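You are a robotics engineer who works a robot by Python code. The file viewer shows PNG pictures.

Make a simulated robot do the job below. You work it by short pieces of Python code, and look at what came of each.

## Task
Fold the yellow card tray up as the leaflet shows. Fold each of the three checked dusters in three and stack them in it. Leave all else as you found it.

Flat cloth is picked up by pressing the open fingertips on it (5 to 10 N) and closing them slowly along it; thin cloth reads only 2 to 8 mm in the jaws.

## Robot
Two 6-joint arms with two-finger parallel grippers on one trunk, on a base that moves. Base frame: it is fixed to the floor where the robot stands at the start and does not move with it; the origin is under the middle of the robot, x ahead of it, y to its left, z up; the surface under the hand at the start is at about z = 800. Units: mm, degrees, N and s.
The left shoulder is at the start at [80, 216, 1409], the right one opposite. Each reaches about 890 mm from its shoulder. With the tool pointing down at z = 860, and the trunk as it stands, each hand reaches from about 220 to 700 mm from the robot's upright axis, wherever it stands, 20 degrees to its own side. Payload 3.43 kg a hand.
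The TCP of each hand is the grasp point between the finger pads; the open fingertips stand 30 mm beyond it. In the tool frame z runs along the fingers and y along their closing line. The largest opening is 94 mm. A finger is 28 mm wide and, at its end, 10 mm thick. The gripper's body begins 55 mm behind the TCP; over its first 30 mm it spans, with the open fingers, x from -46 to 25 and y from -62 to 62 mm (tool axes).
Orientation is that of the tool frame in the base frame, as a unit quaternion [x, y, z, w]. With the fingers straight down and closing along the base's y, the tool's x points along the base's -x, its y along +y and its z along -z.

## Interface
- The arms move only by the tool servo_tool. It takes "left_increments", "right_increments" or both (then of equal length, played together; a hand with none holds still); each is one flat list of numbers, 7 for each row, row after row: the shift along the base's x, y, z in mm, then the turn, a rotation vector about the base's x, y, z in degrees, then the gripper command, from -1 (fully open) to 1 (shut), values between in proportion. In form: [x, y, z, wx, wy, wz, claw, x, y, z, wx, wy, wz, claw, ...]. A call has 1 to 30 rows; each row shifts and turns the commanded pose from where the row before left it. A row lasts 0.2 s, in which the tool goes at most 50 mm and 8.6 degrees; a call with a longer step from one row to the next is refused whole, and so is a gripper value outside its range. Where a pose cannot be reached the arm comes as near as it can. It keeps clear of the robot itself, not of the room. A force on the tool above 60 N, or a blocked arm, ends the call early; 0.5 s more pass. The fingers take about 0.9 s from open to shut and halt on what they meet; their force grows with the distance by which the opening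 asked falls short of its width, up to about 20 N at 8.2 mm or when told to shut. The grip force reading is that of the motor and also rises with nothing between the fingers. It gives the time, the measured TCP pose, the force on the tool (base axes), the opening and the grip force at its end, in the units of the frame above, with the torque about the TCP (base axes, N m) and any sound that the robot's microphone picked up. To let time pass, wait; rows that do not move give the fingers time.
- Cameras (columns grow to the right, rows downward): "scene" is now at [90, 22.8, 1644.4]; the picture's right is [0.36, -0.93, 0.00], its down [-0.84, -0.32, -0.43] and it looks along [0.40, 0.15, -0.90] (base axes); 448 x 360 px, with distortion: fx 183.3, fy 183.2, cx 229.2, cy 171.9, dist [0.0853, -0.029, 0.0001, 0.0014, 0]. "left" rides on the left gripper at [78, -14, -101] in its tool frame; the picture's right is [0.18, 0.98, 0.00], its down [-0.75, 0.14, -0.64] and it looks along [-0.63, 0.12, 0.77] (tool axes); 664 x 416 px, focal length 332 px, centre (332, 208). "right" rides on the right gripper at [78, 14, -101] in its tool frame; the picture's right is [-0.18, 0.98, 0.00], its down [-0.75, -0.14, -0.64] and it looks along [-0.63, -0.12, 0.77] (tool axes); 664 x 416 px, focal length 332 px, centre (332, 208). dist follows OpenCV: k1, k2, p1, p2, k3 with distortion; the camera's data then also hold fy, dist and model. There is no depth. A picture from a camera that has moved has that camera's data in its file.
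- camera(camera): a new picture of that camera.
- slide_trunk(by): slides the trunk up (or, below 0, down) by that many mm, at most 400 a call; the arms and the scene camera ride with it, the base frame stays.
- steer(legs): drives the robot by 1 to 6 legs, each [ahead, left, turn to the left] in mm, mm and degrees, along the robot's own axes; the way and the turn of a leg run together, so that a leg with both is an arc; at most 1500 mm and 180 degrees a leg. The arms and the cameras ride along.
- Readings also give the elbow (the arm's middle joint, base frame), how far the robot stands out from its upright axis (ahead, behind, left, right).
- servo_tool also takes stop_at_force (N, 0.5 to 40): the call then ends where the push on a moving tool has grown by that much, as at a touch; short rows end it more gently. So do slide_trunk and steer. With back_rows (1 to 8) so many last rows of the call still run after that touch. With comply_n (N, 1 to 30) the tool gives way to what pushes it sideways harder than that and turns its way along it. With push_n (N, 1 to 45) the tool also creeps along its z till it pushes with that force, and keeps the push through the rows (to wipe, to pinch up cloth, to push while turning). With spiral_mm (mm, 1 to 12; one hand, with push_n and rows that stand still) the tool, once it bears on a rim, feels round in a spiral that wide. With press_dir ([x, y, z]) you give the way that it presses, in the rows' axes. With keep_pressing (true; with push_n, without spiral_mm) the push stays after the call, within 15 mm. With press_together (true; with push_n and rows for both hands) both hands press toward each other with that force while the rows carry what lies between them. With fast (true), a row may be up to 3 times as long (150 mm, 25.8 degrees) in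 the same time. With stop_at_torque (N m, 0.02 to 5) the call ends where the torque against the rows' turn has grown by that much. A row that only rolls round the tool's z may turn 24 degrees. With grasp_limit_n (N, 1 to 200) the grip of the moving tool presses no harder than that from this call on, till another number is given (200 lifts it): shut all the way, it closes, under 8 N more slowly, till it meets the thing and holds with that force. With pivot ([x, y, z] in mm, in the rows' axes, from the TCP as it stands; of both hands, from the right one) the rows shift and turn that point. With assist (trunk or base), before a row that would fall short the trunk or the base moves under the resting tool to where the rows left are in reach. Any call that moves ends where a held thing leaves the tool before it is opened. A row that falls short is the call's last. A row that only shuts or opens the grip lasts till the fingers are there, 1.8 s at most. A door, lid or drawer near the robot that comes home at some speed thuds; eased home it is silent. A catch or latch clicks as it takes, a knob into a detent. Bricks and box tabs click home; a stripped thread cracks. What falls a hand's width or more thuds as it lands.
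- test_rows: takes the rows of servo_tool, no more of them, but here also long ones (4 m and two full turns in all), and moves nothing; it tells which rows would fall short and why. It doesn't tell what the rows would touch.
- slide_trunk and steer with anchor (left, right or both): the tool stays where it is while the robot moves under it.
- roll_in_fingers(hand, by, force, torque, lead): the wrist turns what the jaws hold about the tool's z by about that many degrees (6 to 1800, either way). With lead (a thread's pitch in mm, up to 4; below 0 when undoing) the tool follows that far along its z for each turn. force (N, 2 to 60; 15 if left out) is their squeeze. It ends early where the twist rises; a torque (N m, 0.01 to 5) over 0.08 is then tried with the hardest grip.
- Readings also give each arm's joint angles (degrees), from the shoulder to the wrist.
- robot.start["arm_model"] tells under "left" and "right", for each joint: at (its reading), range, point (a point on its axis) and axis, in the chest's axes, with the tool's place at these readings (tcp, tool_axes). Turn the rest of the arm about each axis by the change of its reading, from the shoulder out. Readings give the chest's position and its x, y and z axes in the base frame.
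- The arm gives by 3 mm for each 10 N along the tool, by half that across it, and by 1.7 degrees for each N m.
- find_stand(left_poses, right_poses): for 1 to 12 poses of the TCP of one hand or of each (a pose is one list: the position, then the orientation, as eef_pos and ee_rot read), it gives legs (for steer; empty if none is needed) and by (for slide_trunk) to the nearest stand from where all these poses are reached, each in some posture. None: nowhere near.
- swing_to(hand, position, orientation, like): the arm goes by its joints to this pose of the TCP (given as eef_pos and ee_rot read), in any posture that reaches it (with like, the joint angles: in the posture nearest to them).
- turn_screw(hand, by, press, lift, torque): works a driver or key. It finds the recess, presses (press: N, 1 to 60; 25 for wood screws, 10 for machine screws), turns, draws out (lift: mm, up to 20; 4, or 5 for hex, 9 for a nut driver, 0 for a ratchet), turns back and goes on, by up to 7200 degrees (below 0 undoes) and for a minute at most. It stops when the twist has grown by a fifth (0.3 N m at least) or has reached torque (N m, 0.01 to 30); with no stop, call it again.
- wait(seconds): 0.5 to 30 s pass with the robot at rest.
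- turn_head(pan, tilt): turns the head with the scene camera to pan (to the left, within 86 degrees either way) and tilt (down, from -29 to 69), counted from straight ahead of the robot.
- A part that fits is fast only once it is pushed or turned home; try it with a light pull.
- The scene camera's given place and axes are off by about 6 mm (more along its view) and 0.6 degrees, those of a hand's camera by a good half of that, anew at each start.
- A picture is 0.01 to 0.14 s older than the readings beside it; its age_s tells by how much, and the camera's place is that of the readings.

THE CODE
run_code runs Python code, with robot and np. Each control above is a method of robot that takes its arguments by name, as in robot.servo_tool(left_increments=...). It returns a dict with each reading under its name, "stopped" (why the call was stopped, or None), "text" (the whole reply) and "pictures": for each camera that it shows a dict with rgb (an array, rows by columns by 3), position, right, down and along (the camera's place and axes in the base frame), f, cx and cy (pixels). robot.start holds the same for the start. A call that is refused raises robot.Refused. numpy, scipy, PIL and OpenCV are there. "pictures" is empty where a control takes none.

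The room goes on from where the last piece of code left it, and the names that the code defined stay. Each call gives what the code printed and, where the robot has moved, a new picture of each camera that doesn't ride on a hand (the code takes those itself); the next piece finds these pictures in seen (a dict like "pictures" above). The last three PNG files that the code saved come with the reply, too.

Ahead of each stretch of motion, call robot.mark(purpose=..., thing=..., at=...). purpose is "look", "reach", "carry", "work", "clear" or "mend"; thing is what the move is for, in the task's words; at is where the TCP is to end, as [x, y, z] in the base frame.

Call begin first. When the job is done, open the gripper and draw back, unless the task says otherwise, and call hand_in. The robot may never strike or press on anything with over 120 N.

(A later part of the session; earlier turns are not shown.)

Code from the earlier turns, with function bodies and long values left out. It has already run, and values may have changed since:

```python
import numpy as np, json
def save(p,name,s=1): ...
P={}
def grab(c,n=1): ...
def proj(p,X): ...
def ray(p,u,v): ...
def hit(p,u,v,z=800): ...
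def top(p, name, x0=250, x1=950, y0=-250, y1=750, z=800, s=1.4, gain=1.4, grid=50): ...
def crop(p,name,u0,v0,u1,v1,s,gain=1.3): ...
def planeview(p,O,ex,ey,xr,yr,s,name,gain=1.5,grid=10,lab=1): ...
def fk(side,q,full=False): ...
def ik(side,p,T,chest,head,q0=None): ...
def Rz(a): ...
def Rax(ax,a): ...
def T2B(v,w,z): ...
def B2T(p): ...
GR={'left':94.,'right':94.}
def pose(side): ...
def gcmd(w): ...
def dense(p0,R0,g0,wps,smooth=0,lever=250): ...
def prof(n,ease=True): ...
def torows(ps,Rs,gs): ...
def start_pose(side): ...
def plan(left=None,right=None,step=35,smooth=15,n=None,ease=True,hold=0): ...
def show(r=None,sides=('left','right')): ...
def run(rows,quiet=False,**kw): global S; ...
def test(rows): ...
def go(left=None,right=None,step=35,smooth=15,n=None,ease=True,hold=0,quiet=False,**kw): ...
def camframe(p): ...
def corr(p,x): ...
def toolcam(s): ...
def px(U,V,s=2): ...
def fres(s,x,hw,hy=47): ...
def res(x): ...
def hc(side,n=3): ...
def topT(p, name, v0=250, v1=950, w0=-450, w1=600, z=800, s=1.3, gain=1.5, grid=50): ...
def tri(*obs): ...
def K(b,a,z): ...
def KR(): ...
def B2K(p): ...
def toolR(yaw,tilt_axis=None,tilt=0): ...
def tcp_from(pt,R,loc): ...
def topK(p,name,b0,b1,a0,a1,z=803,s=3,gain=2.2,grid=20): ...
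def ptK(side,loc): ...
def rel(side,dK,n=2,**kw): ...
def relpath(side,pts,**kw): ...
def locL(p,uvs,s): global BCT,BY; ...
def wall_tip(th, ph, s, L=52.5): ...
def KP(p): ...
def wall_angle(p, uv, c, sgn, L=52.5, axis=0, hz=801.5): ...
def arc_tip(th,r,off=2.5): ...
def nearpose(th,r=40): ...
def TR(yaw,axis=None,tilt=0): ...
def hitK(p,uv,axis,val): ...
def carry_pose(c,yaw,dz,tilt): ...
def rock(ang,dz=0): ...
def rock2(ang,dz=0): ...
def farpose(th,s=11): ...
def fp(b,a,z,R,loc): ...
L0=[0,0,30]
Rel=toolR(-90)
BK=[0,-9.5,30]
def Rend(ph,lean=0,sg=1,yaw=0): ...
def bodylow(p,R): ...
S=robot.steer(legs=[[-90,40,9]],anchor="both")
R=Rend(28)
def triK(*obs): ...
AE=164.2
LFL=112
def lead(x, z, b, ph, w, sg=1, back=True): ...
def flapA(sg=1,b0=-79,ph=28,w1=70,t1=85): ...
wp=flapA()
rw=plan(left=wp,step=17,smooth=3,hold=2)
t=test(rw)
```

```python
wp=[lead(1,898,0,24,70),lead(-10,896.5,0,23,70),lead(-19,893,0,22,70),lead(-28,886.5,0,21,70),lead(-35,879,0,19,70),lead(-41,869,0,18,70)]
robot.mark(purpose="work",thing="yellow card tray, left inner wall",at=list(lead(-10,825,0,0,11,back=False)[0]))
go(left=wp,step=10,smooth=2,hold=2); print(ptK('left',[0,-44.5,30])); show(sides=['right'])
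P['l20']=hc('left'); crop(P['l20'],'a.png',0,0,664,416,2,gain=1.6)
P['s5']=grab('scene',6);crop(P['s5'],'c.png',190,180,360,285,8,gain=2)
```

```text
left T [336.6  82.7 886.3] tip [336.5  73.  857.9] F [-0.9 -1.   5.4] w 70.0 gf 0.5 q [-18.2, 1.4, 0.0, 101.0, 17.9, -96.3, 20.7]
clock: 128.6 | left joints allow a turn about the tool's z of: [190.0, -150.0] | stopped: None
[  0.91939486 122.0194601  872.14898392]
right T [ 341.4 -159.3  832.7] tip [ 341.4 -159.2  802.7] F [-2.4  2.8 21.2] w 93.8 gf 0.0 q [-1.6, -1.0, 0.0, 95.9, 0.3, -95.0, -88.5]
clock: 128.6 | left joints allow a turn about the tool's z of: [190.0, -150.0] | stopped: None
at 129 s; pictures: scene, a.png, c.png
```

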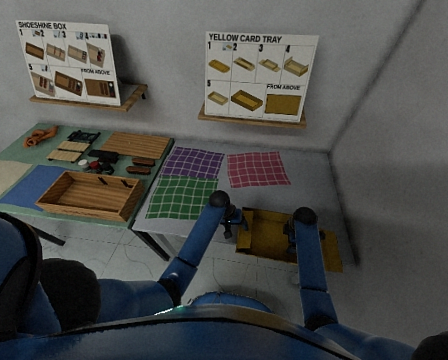

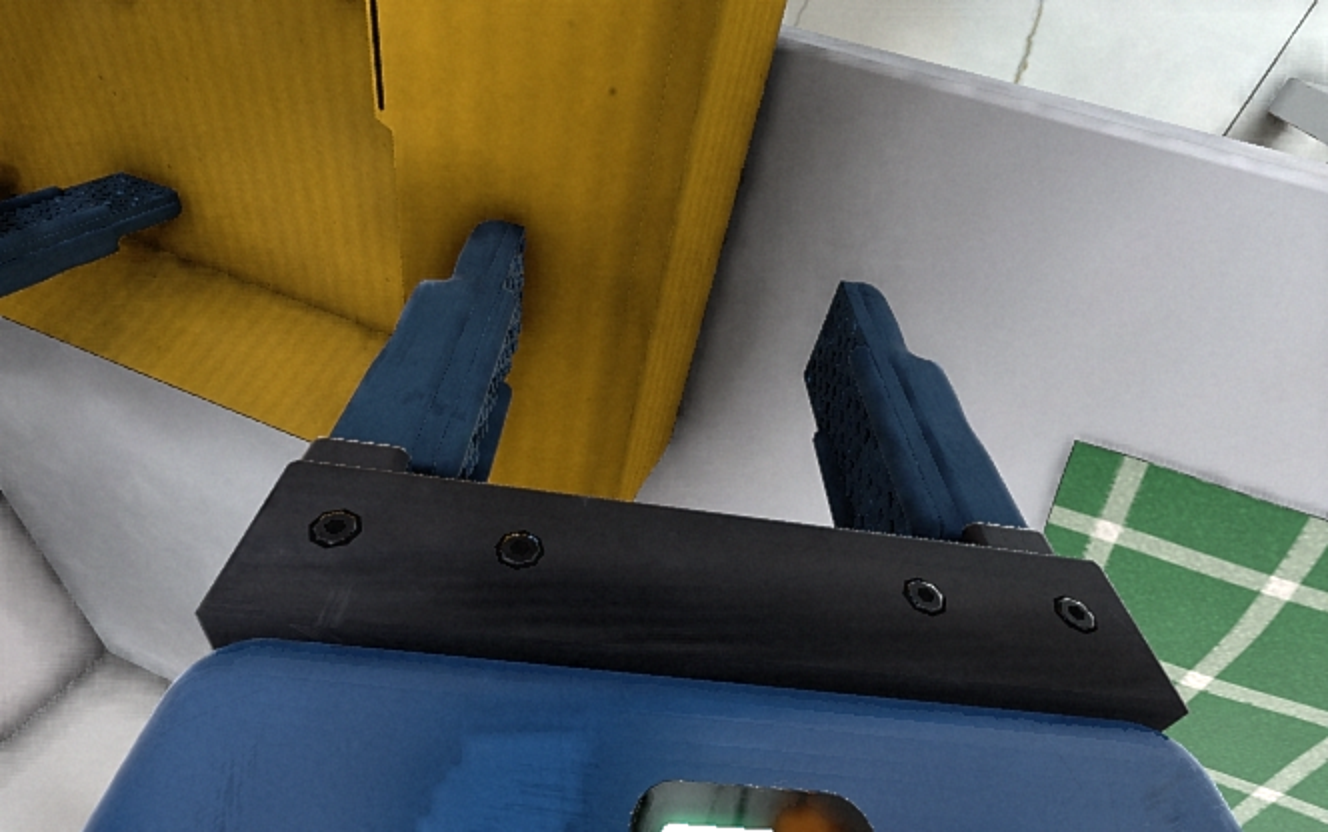

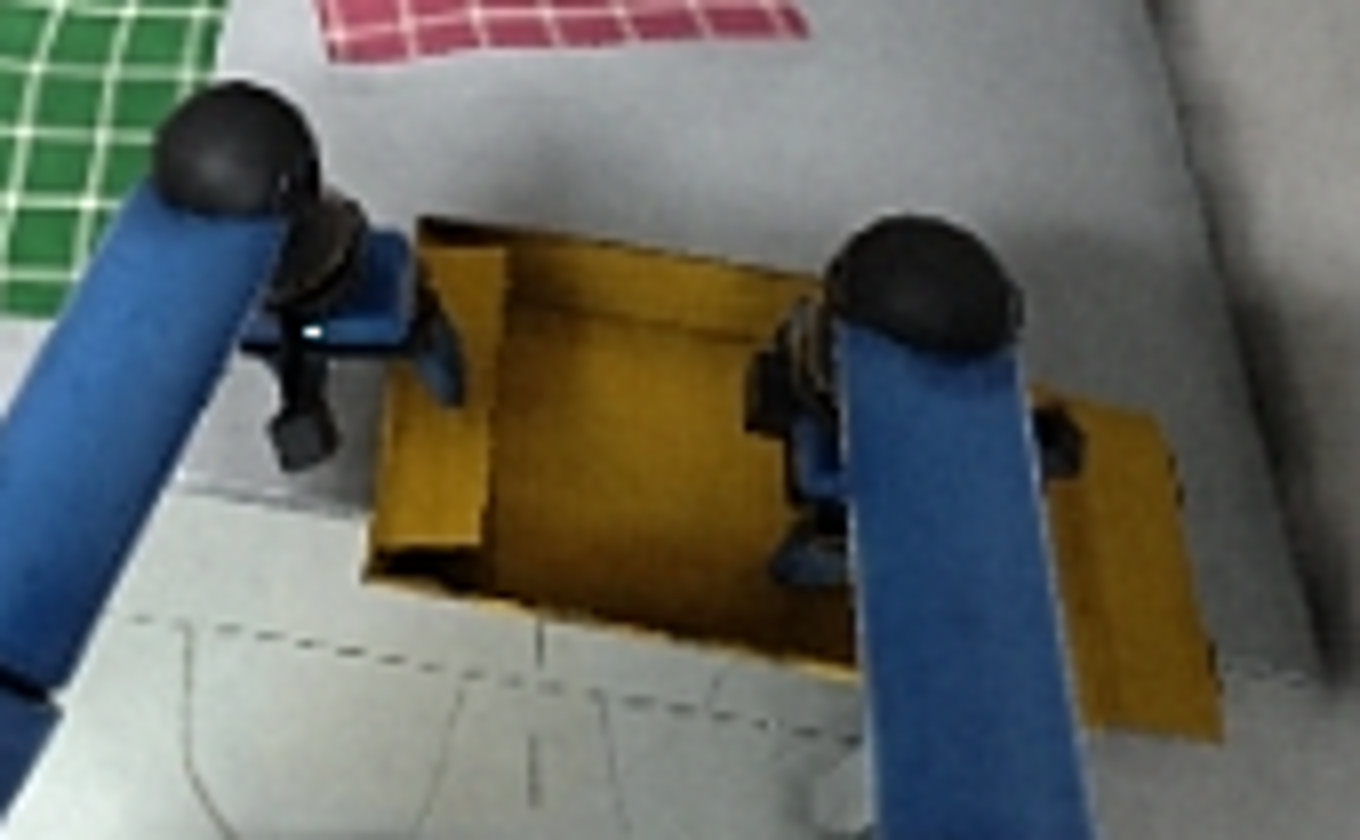

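```python
def chain(p,uvs,Ls,sg=1):
    q=KP(p); o=q['position']; o2=np.array([sg*o[1]-AE,o[2]]); C=np.array([0,802.]); out=[]
    for uv,Lk in zip(uvs,Ls):
        d=ray(q,*uv); d2=np.array([sg*d[1],d[2]]); d2/=np.linalg.norm(d2); oc=o2-C
        b=oc@d2; disc=b*b-(oc@oc-Lk*Lk); t=-b-np.sqrt(max(disc,0)); X=o2+t*d2; X2=o2+(-b+np.sqrt(max(disc,0)))*d2
        out.append((np.round(X,1),round(np.degrees(np.arctan2(*(X-C)[::-1]))),np.round(X2,1))); C=X
    return out
p=P['l20']; print(B2K(p['position']))
for uv in [(785,20),(730,230),(672,440)]: print(hitK(p,px(*uv),2,801))
for o in chain(p,[px(678,240),px(632,240),px(399,240)],[53.5,10,50]): print(o)
crop(p,'a.png',170,0,430,260,4,gain=2)
topK(P['s5'],'b.png',-130,130,-50,220,z=860,s=4,gain=2,grid=10)
```

```text
[-79.26573019 191.83697907 992.32998359]
[-53.  163.3 801. ]
[  3.4 163.4 801. ]
[ 91.8 162.5 801. ]
(array([ -3.6, 855.4]), 94, array([-26.3, 755.4]))
(array([-13.3, 858.4]), 163, array([-13.3, 858.4]))
(array([-46.5, 895.8]), 132, array([-58. , 880.7]))
at 129 s; pictures: a.png, b.png
```

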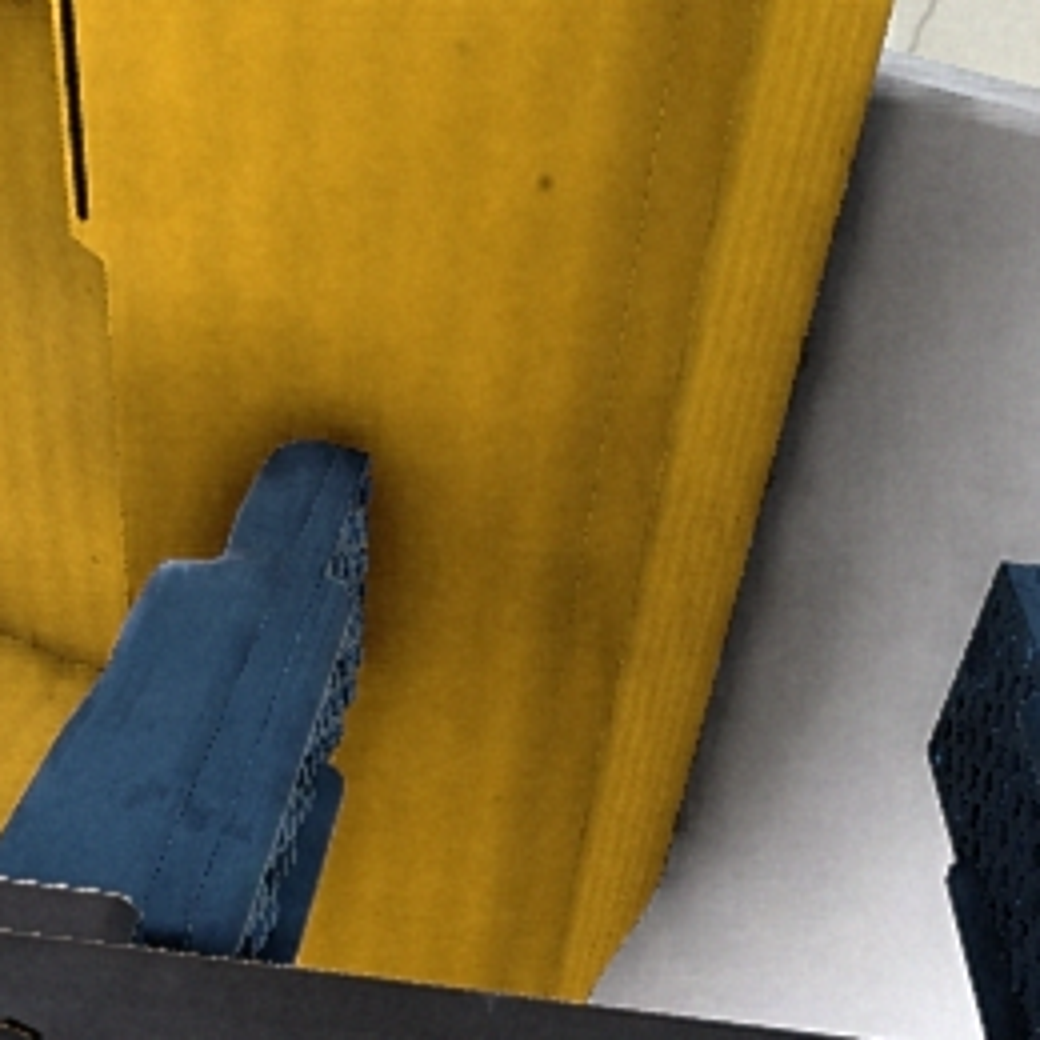

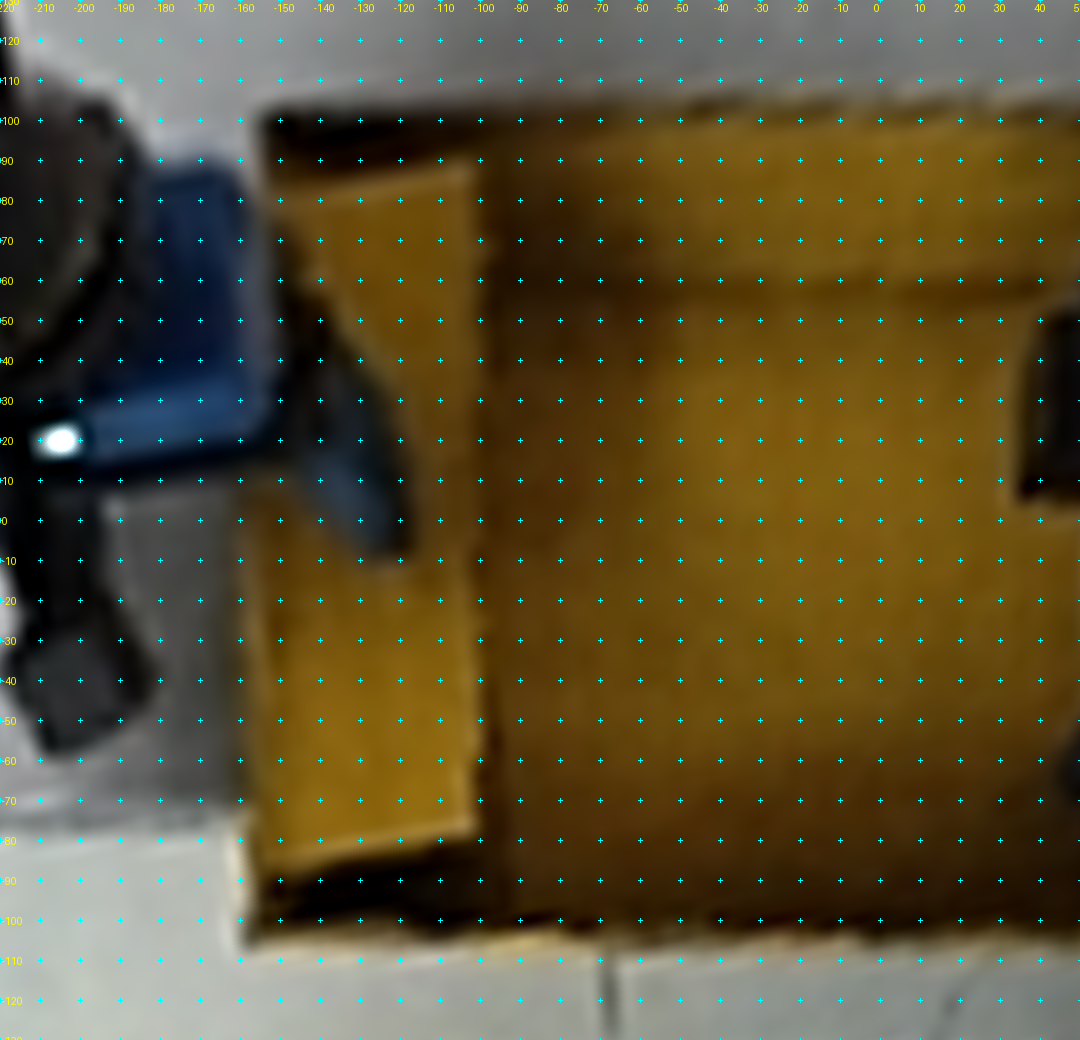

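```python
def pin(x,z,ph,xo=1.5,sg=1,b=0):
    return lead(x,z,b,ph,(xo-x)/np.cos(np.radians(ph)),sg,back=False)
wp=[lead(-37,863,0,17,52,back=False),pin(-40,857,16),pin(-39.5,846.5,14),pin(-35,837.5,11),pin(-31,833,9)]
print([round(w[2]) for w in wp])
go(left=wp,n=9,smooth=1,ease=False,hold=2); w=S['left_grip_width']; print(ptK('left',[0,-w/2,30]),ptK('left',[0,w/2,30])); show(sides=['right'])
P['l21']=hc('left'); crop(P['l21'],'a.png',0,0,664,416,2,gain=1.6)
P['s5']=grab('scene',6);crop(P['s5'],'c.png',190,180,360,285,8,gain=2)
```

```text
[52, 43, 42, 37, 33]
left T [336.3  58.7 883.6] tip [336.5  52.6 854.2] F [-8.5 -2.5 58.6] w 36.0 gf 7.2 q [-24.9, 4.4, 0.0, 97.8, 10.6, -97.2, 26.2]
clock: 130.9 | left joints allow a turn about the tool's z of: [190.0, -140.0] | stopped: None
[  1.04252388 126.14116053 857.85635306] [  0.99625368 161.39865559 850.58264005]
right T [ 340.9 -159.3  832.7] tip [ 340.9 -159.2  802.7] F [ 5.7  2.3 21.3] w 93.1 gf 0.1 q [-1.6, -0.5, 0.0, 95.0, 0.3, -94.8, -88.4]
clock: 130.9 | left joints allow a turn about the tool's z of: [190.0, -140.0] | stopped: None
at 131 s; pictures: scene, a.png, c.png
```

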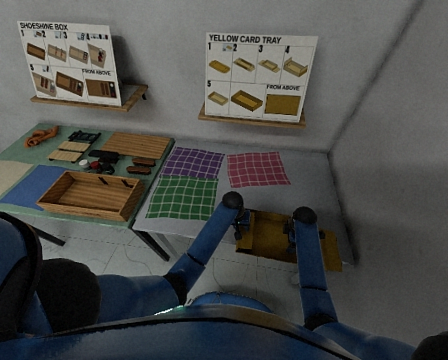

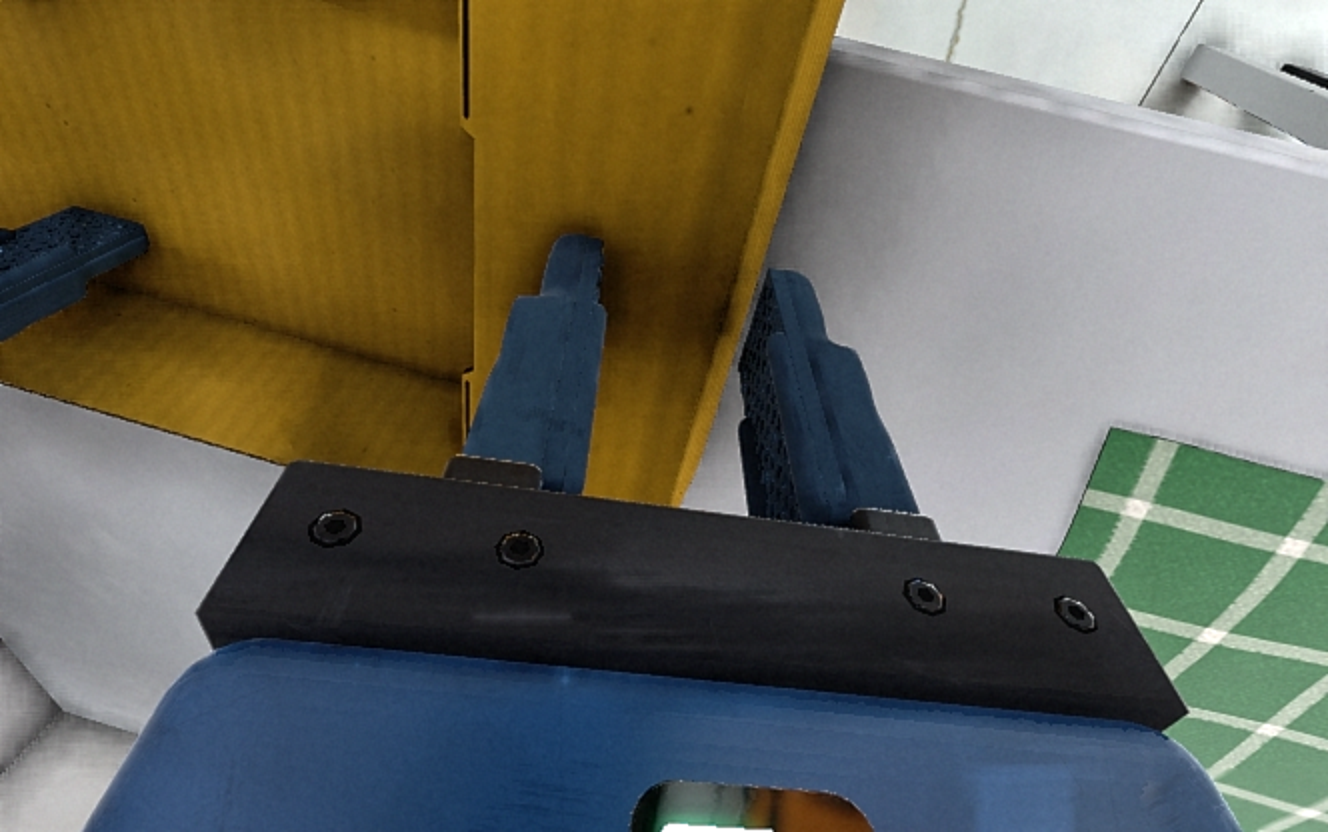

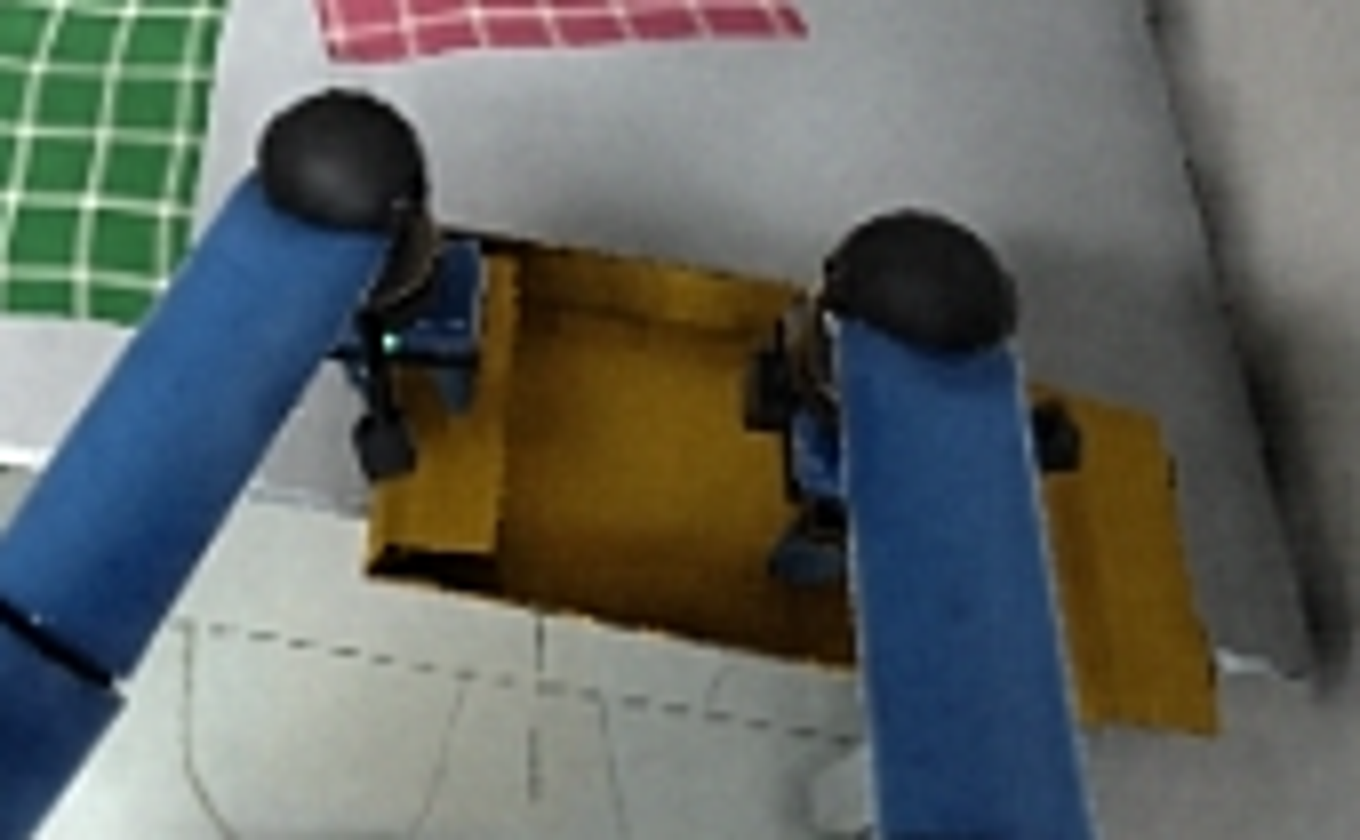

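```python
robot.mark(purpose="mend",thing="yellow card tray, left inner wall",at=list(pose('left')[0]+[0,0,3]))
relpath('left',[[0,0,0],[0,0,12],[0,0,23],[0,0,23]])
w=S['left_grip_width']; print(ptK('left',[0,-w/2,30]),ptK('left',[0,w/2,30]))
P['l22']=hc('left'); crop(P['l22'],'a.png',0,0,664,416,2,gain=1.6)
P['r21']=hc('right'); crop(P['r21'],'b.png',0,0,664,416,1.5,gain=2)
for k in ('l21','l22'): print(B2K(P[k]['position']))
p=P['l21']
for uv in [(840,30),(765,265),(690,490)]: print(hitK(p,px(*uv),2,801),hitK(p,px(*uv),2,855))
for uv in [(815,10),(745,250),(672,500),(473,200)]: print(hitK(p,px(*uv),2,857))
```

```text
left T [336.3  63.4 884. ] tip [336.3  59.  854.3] F [1.3 0.8 7. ] w 43.2 gf 0.0 q [-26.1, 4.5, 0.0, 98.5, 7.5, -99.2, 27.3]
clock: 132.1 | left joints allow a turn about the tool's z of: [200.0, -140.0] | stopped: None
[  0.8959552  128.74597264 857.47961496] [  0.66578957 171.48136431 851.1650823 ]
[-79.98269733 154.63234489 990.34513191]
[-79.94235795 153.07963028 991.04608357]
[-53.7 163.5 801. ] [-61.2 161.  855. ]
[ 10.5 163.  801. ] [-15.3 160.6 855. ]
[113.5 161.1 801. ] [ 58.3 159.2 855. ]
[-63.4 155.8 857. ]
[-18.4 155.5 857. ]
[ 62.3 155.  857. ]
[-13.2  94.5 857. ]
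at 132 s; pictures: scene, a.png, b.png
```

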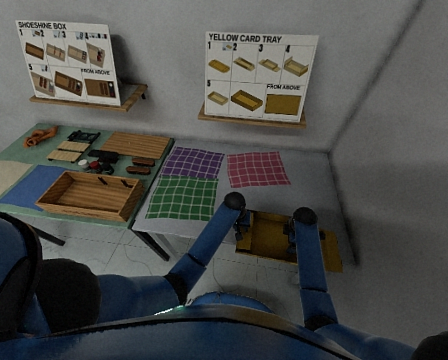

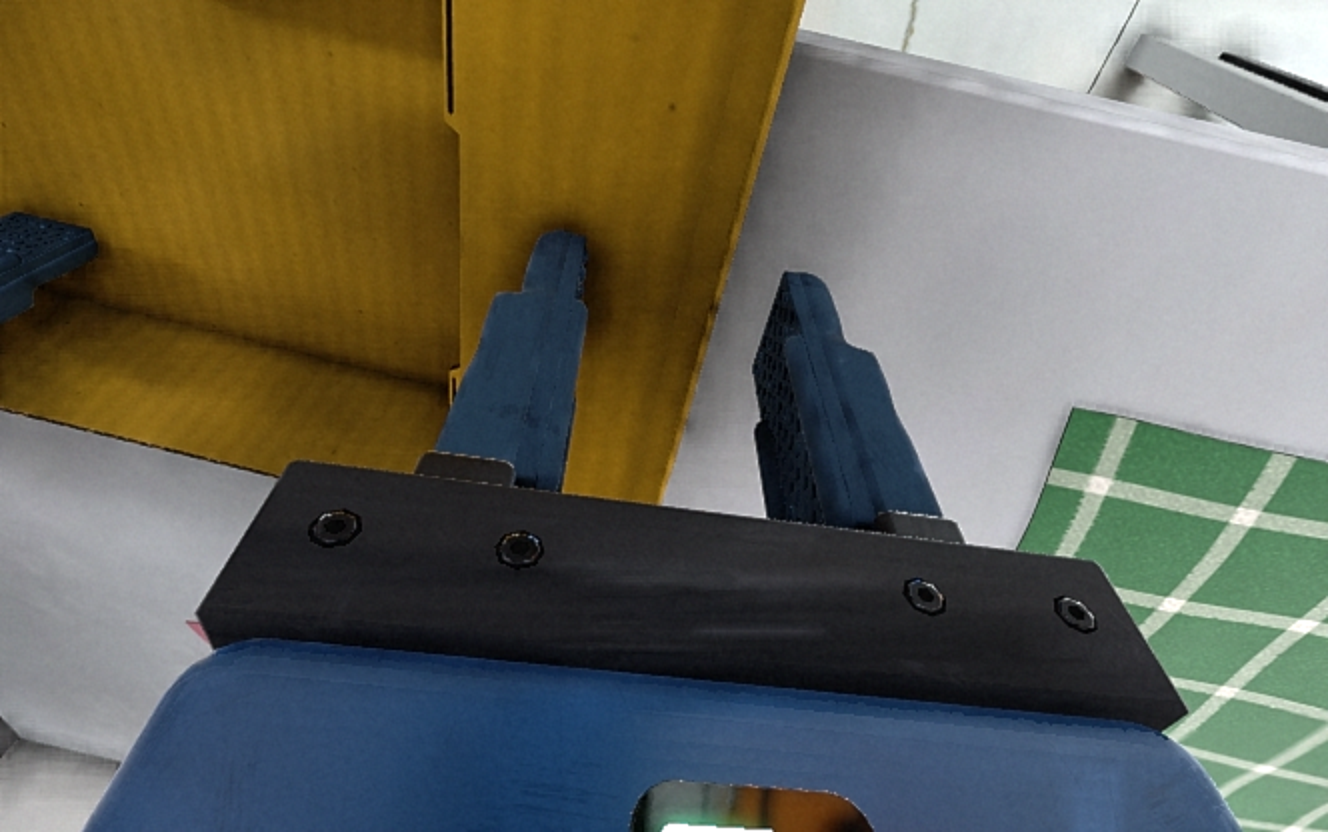

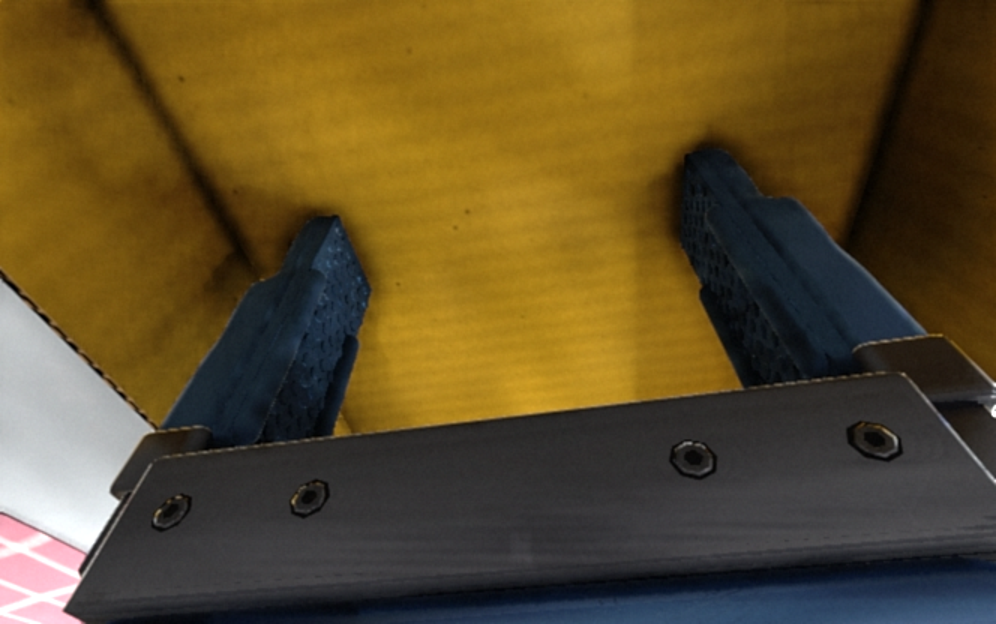

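```python
print(GR)
relpath('left',[[0,0,0],[0,3,0.3],[0,7,0.6],[0,10.5,0.8],[0,10.5,0.8],[0,10.5,0.8]])
w=S['left_grip_width']; print(ptK('left',[0,-w/2,30]),ptK('left',[0,w/2,30]))
P['l22']=hc('left'); crop(P['l22'],'a.png',0,0,664,416,2,gain=1.6)
P['s5']=grab('scene',6);crop(P['s5'],'c.png',220,190,300,265,13,gain=2.2)
planeview(P['l22'],K(0,0,857),-KR()[:,1],KR()[:,0],(-200,-80),(-70,80),7,'b.png',2,10)
```

```text
{'left': np.float64(32.9051165881101), 'right': np.float64(94.0)}
left T [336.5  71.7 885.8] tip [336.6  67.2 856.1] F [ 0.  -2.5  9.6] w 33.5 gf 1.2 q [-24.8, 3.9, 0.0, 99.4, 7.9, -99.6, 26.0]
clock: 133.4 | left joints allow a turn about the tool's z of: [190.0, -140.0] | stopped: None
[  0.9939636  141.79912851 858.66088285] [  0.88172185 174.91786216 853.62234305]
at 133 s; pictures: scene, a.png, c.png, b.png
```

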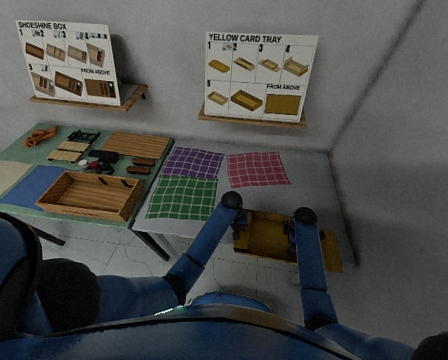

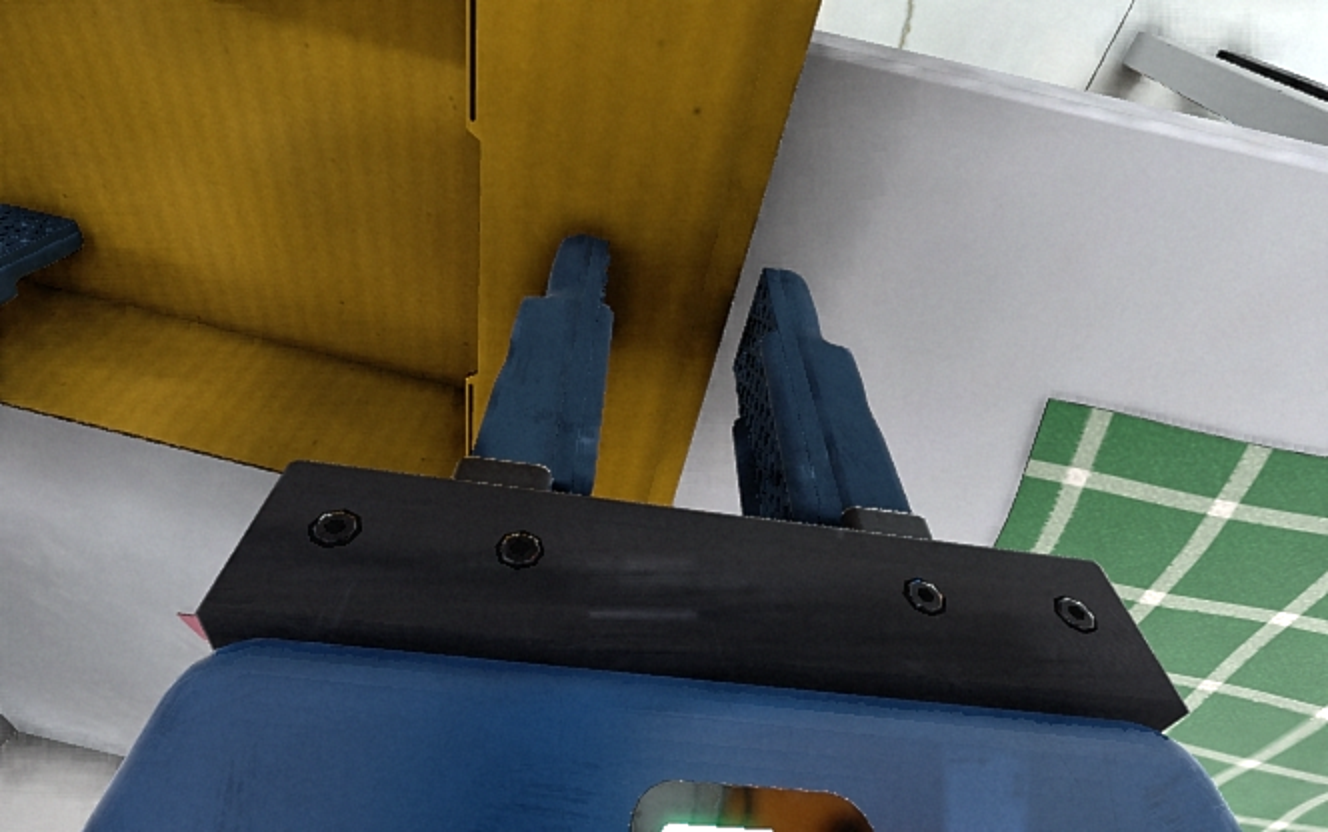

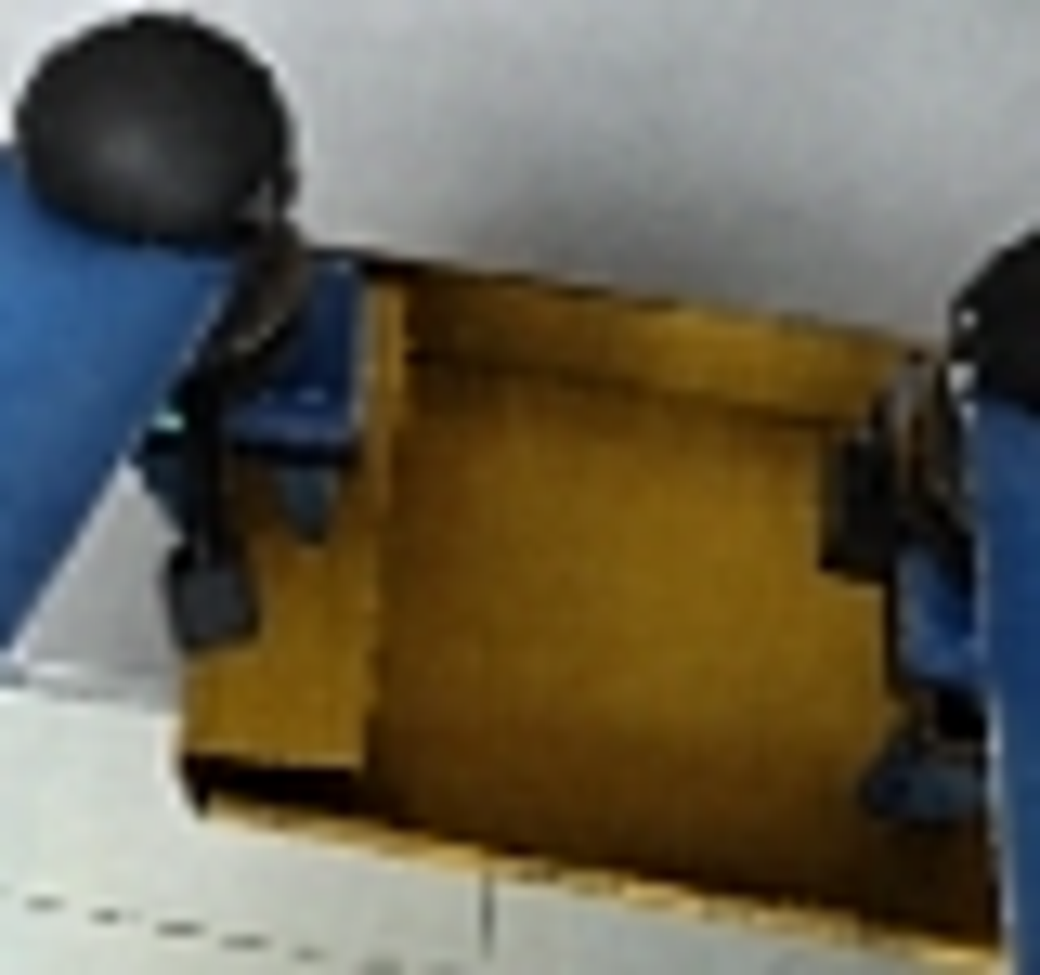

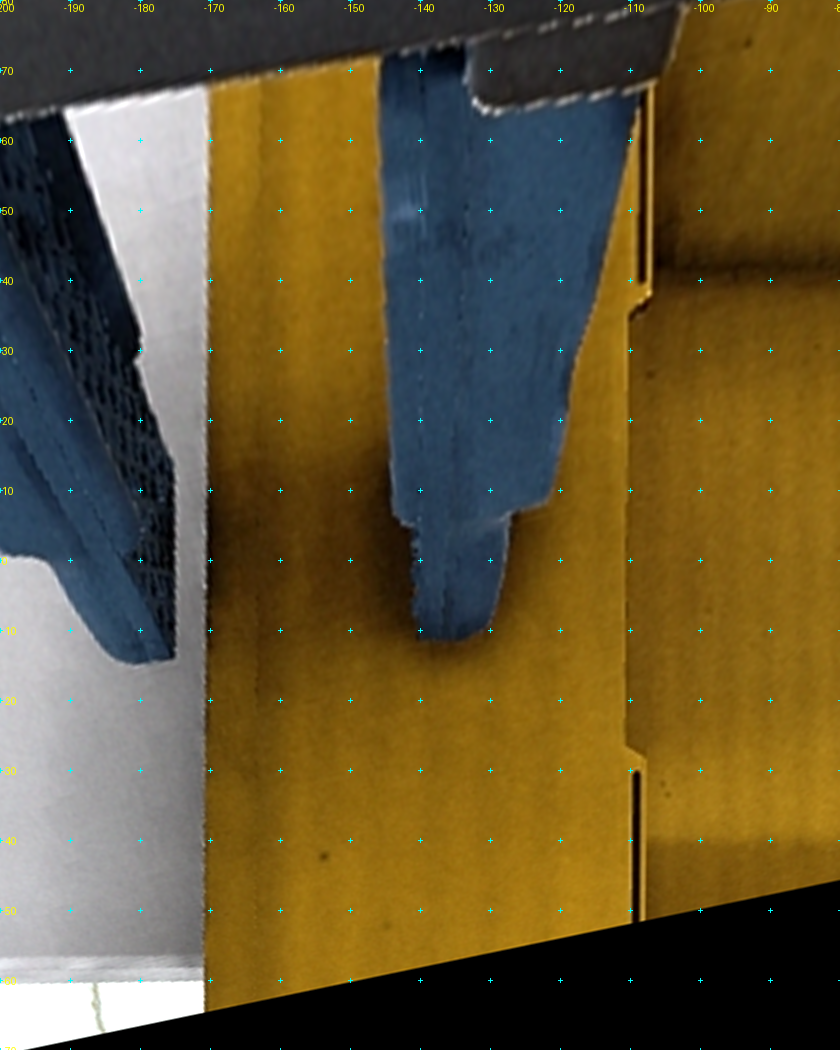

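```python
robot.mark(purpose="work",thing="yellow card tray, left inner wall",at=list(lead(-10,828,0,0,11,back=False)[0]))
relpath('left',[[0,0,0],[0,-.3,-3],[0,-1,-7],[0,-2,-11],[0,-3.5,-15],[0,-5,-19]],stop_at_force=14)
w=S['left_grip_width']; print(ptK('left',[0,-w/2,30]),ptK('left',[0,w/2,30]))
P['l23']=hc('left'); crop(P['l23'],'a.png',0,0,664,416,2,gain=1.6)
P['s5']=grab('scene',6);crop(P['s5'],'c.png',220,190,300,265,13,gain=2.2)
```

```text
left T [337.1  69.8 882.9] tip [337.3  65.  853.3] F [-1.3 -0.9  4.8] w 32.9 gf 0.1 q [-24.7, 3.8, 0.0, 99.0, 8.4, -98.5, 25.9]
clock: 134.8 | left joints allow a turn about the tool's z of: [190.0, -140.0] | stopped in row 5 (left hand): the force on the tool changed by as much as was asked; the commanded pose now lies on the row's line, as far along as the tool got | stopped: stopped in row 5 (left hand): the force on the tool changed by as much as was asked; the commanded pose now lies on the row's line, as far along as the tool got
[  1.71278246 139.85417491 855.97238508] [  1.6120554  172.31683868 850.62679666]
at 135 s; pictures: scene, a.png, c.png
```

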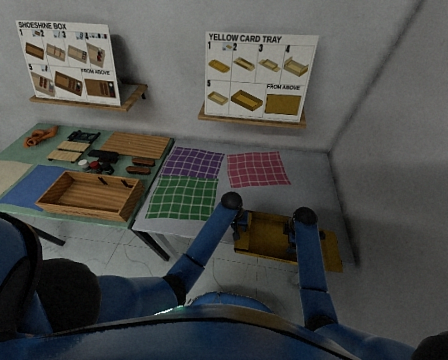

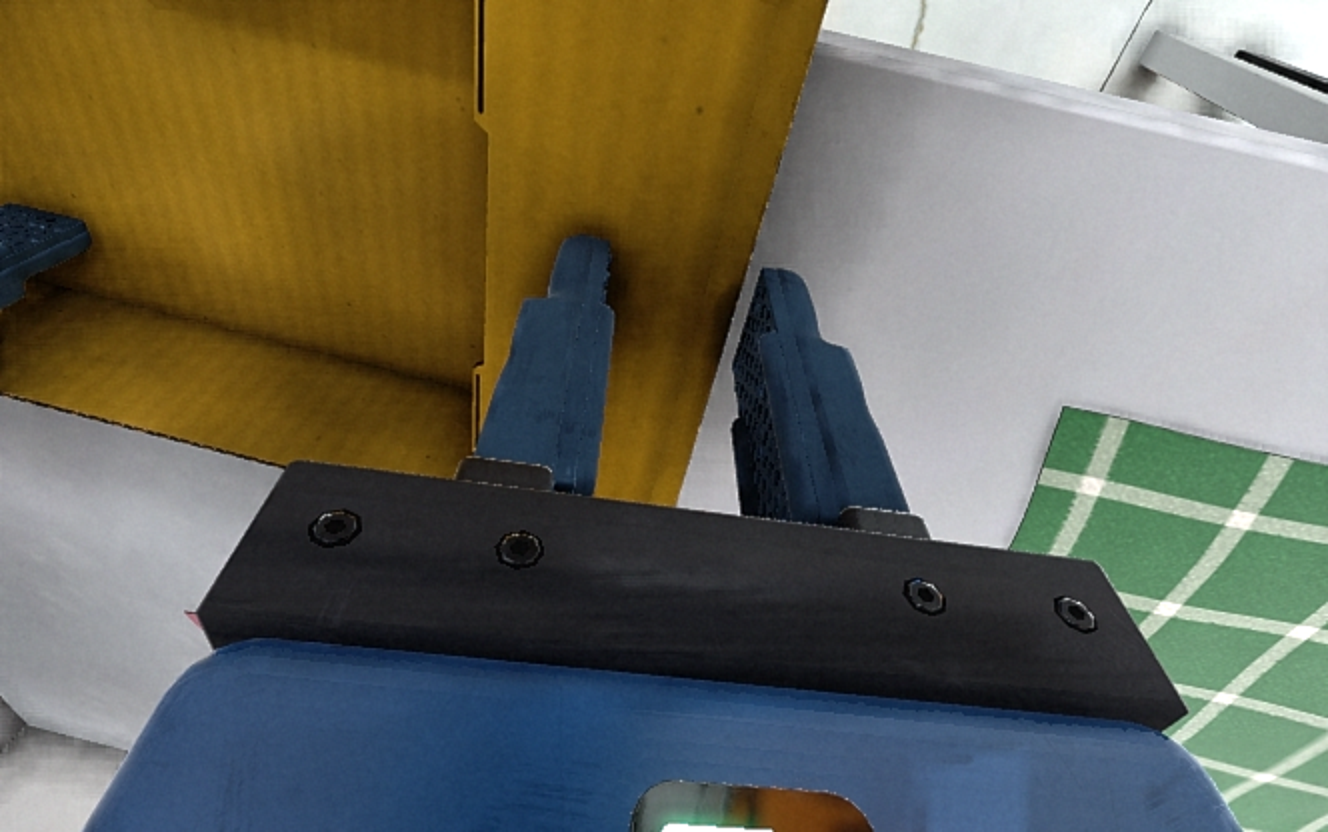

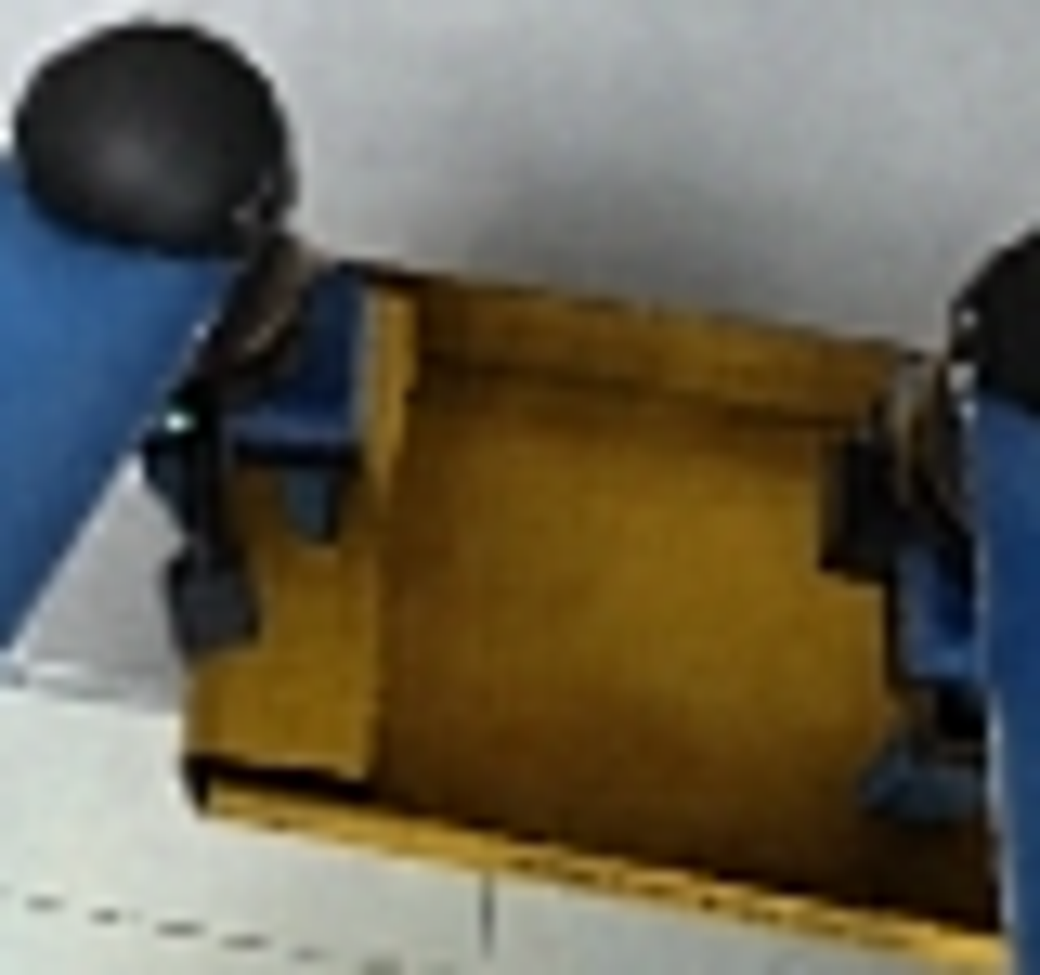

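```python
robot.mark(purpose="mend",thing="yellow card tray, left inner wall",at=list(lead(-42,850,0,11,47,back=False)[0]))
go(left=[lead(-32,856.5,0,10,40,back=False),lead(-47,855.5,0,11,53,back=False)],n=5,smooth=0,ease=False,hold=2)
w=S['left_grip_width']; print(ptK('left',[0,-w/2,30]),ptK('left',[0,w/2,30]))
P['l23']=hc('left'); crop(P['l23'],'a.png',0,0,664,416,2,gain=1.6)
planeview(P['l23'],K(0,0,857),-KR()[:,1],KR()[:,0],(-200,-80),(-70,80),6,'b.png',2,10)
```

```text
left T [335.6  58.7 879.3] tip [335.5  53.2 849.8] F [-0.9  1.7  5.8] w 52.6 gf 0.0 q [-25.6, 4.3, 0.0, 97.7, 9.8, -97.4, 26.7]
clock: 136.4 | left joints allow a turn about the tool's z of: [190.0, -140.0] | stopped: None
[  0.04364908 118.42251139 854.70182355] [  0.0415788  170.10883274 844.94046192]
at 136 s; pictures: scene, a.png, b.png
```

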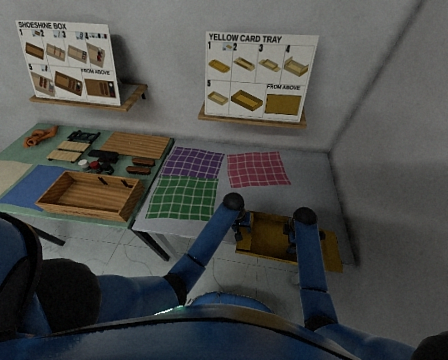

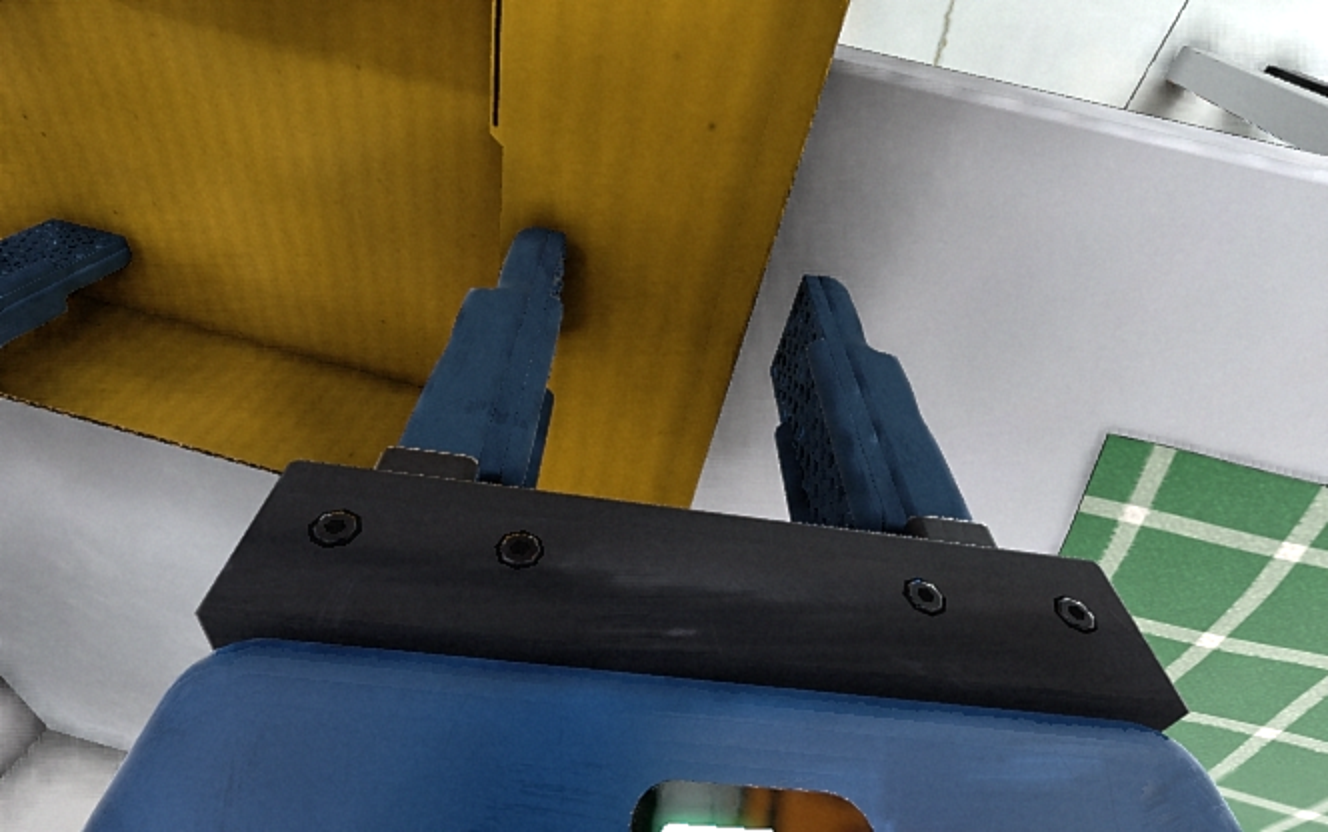

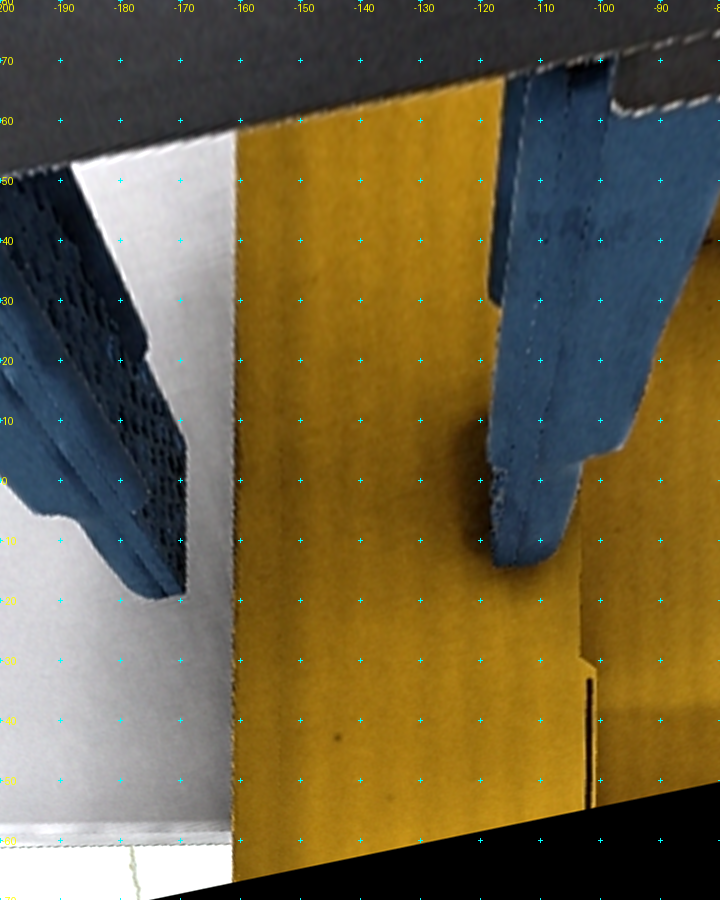

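```python
robot.mark(purpose="work",thing="yellow card tray, left inner wall",at=list(lead(-10,828,0,0,11,back=False)[0]))
go(left=[pin(-45,848,11,4),pin(-43,841,10,3),pin(-40,834,9,2.5)],n=6,smooth=0,ease=False,stop_at_force=19)
w=S['left_grip_width']; print(ptK('left',[0,-w/2,30]),ptK('left',[0,w/2,30]))
P['l23']=hc('left'); crop(P['l23'],'a.png',0,0,664,416,2,gain=1.6)
P['s5']=grab('scene',6);crop(P['s5'],'c.png',220,190,300,265,13,gain=2.2)
```

```text
left T [335.6  55.5 874.4] tip [335.7  49.9 844.9] F [-1.5 -0.1  4.9] w 43.9 gf 1.5 q [-26.0, 4.3, 0.0, 96.8, 9.6, -96.2, 26.5]
clock: 138.2 | left joints allow a turn about the tool's z of: [200.0, -140.0] | stopped in row 6 (left hand): the force on the tool changed by as much as was asked; the commanded pose now lies on the row's line, as far along as the tool got | stopped: stopped in row 6 (left hand): the force on the tool changed by as much as was asked; the commanded pose now lies on the row's line, as far along as the tool got
[  0.04601964 119.44621324 849.0075386 ] [  0.41767626 162.57827104 840.84068719]
at 138 s; pictures: scene, a.png, c.png
```

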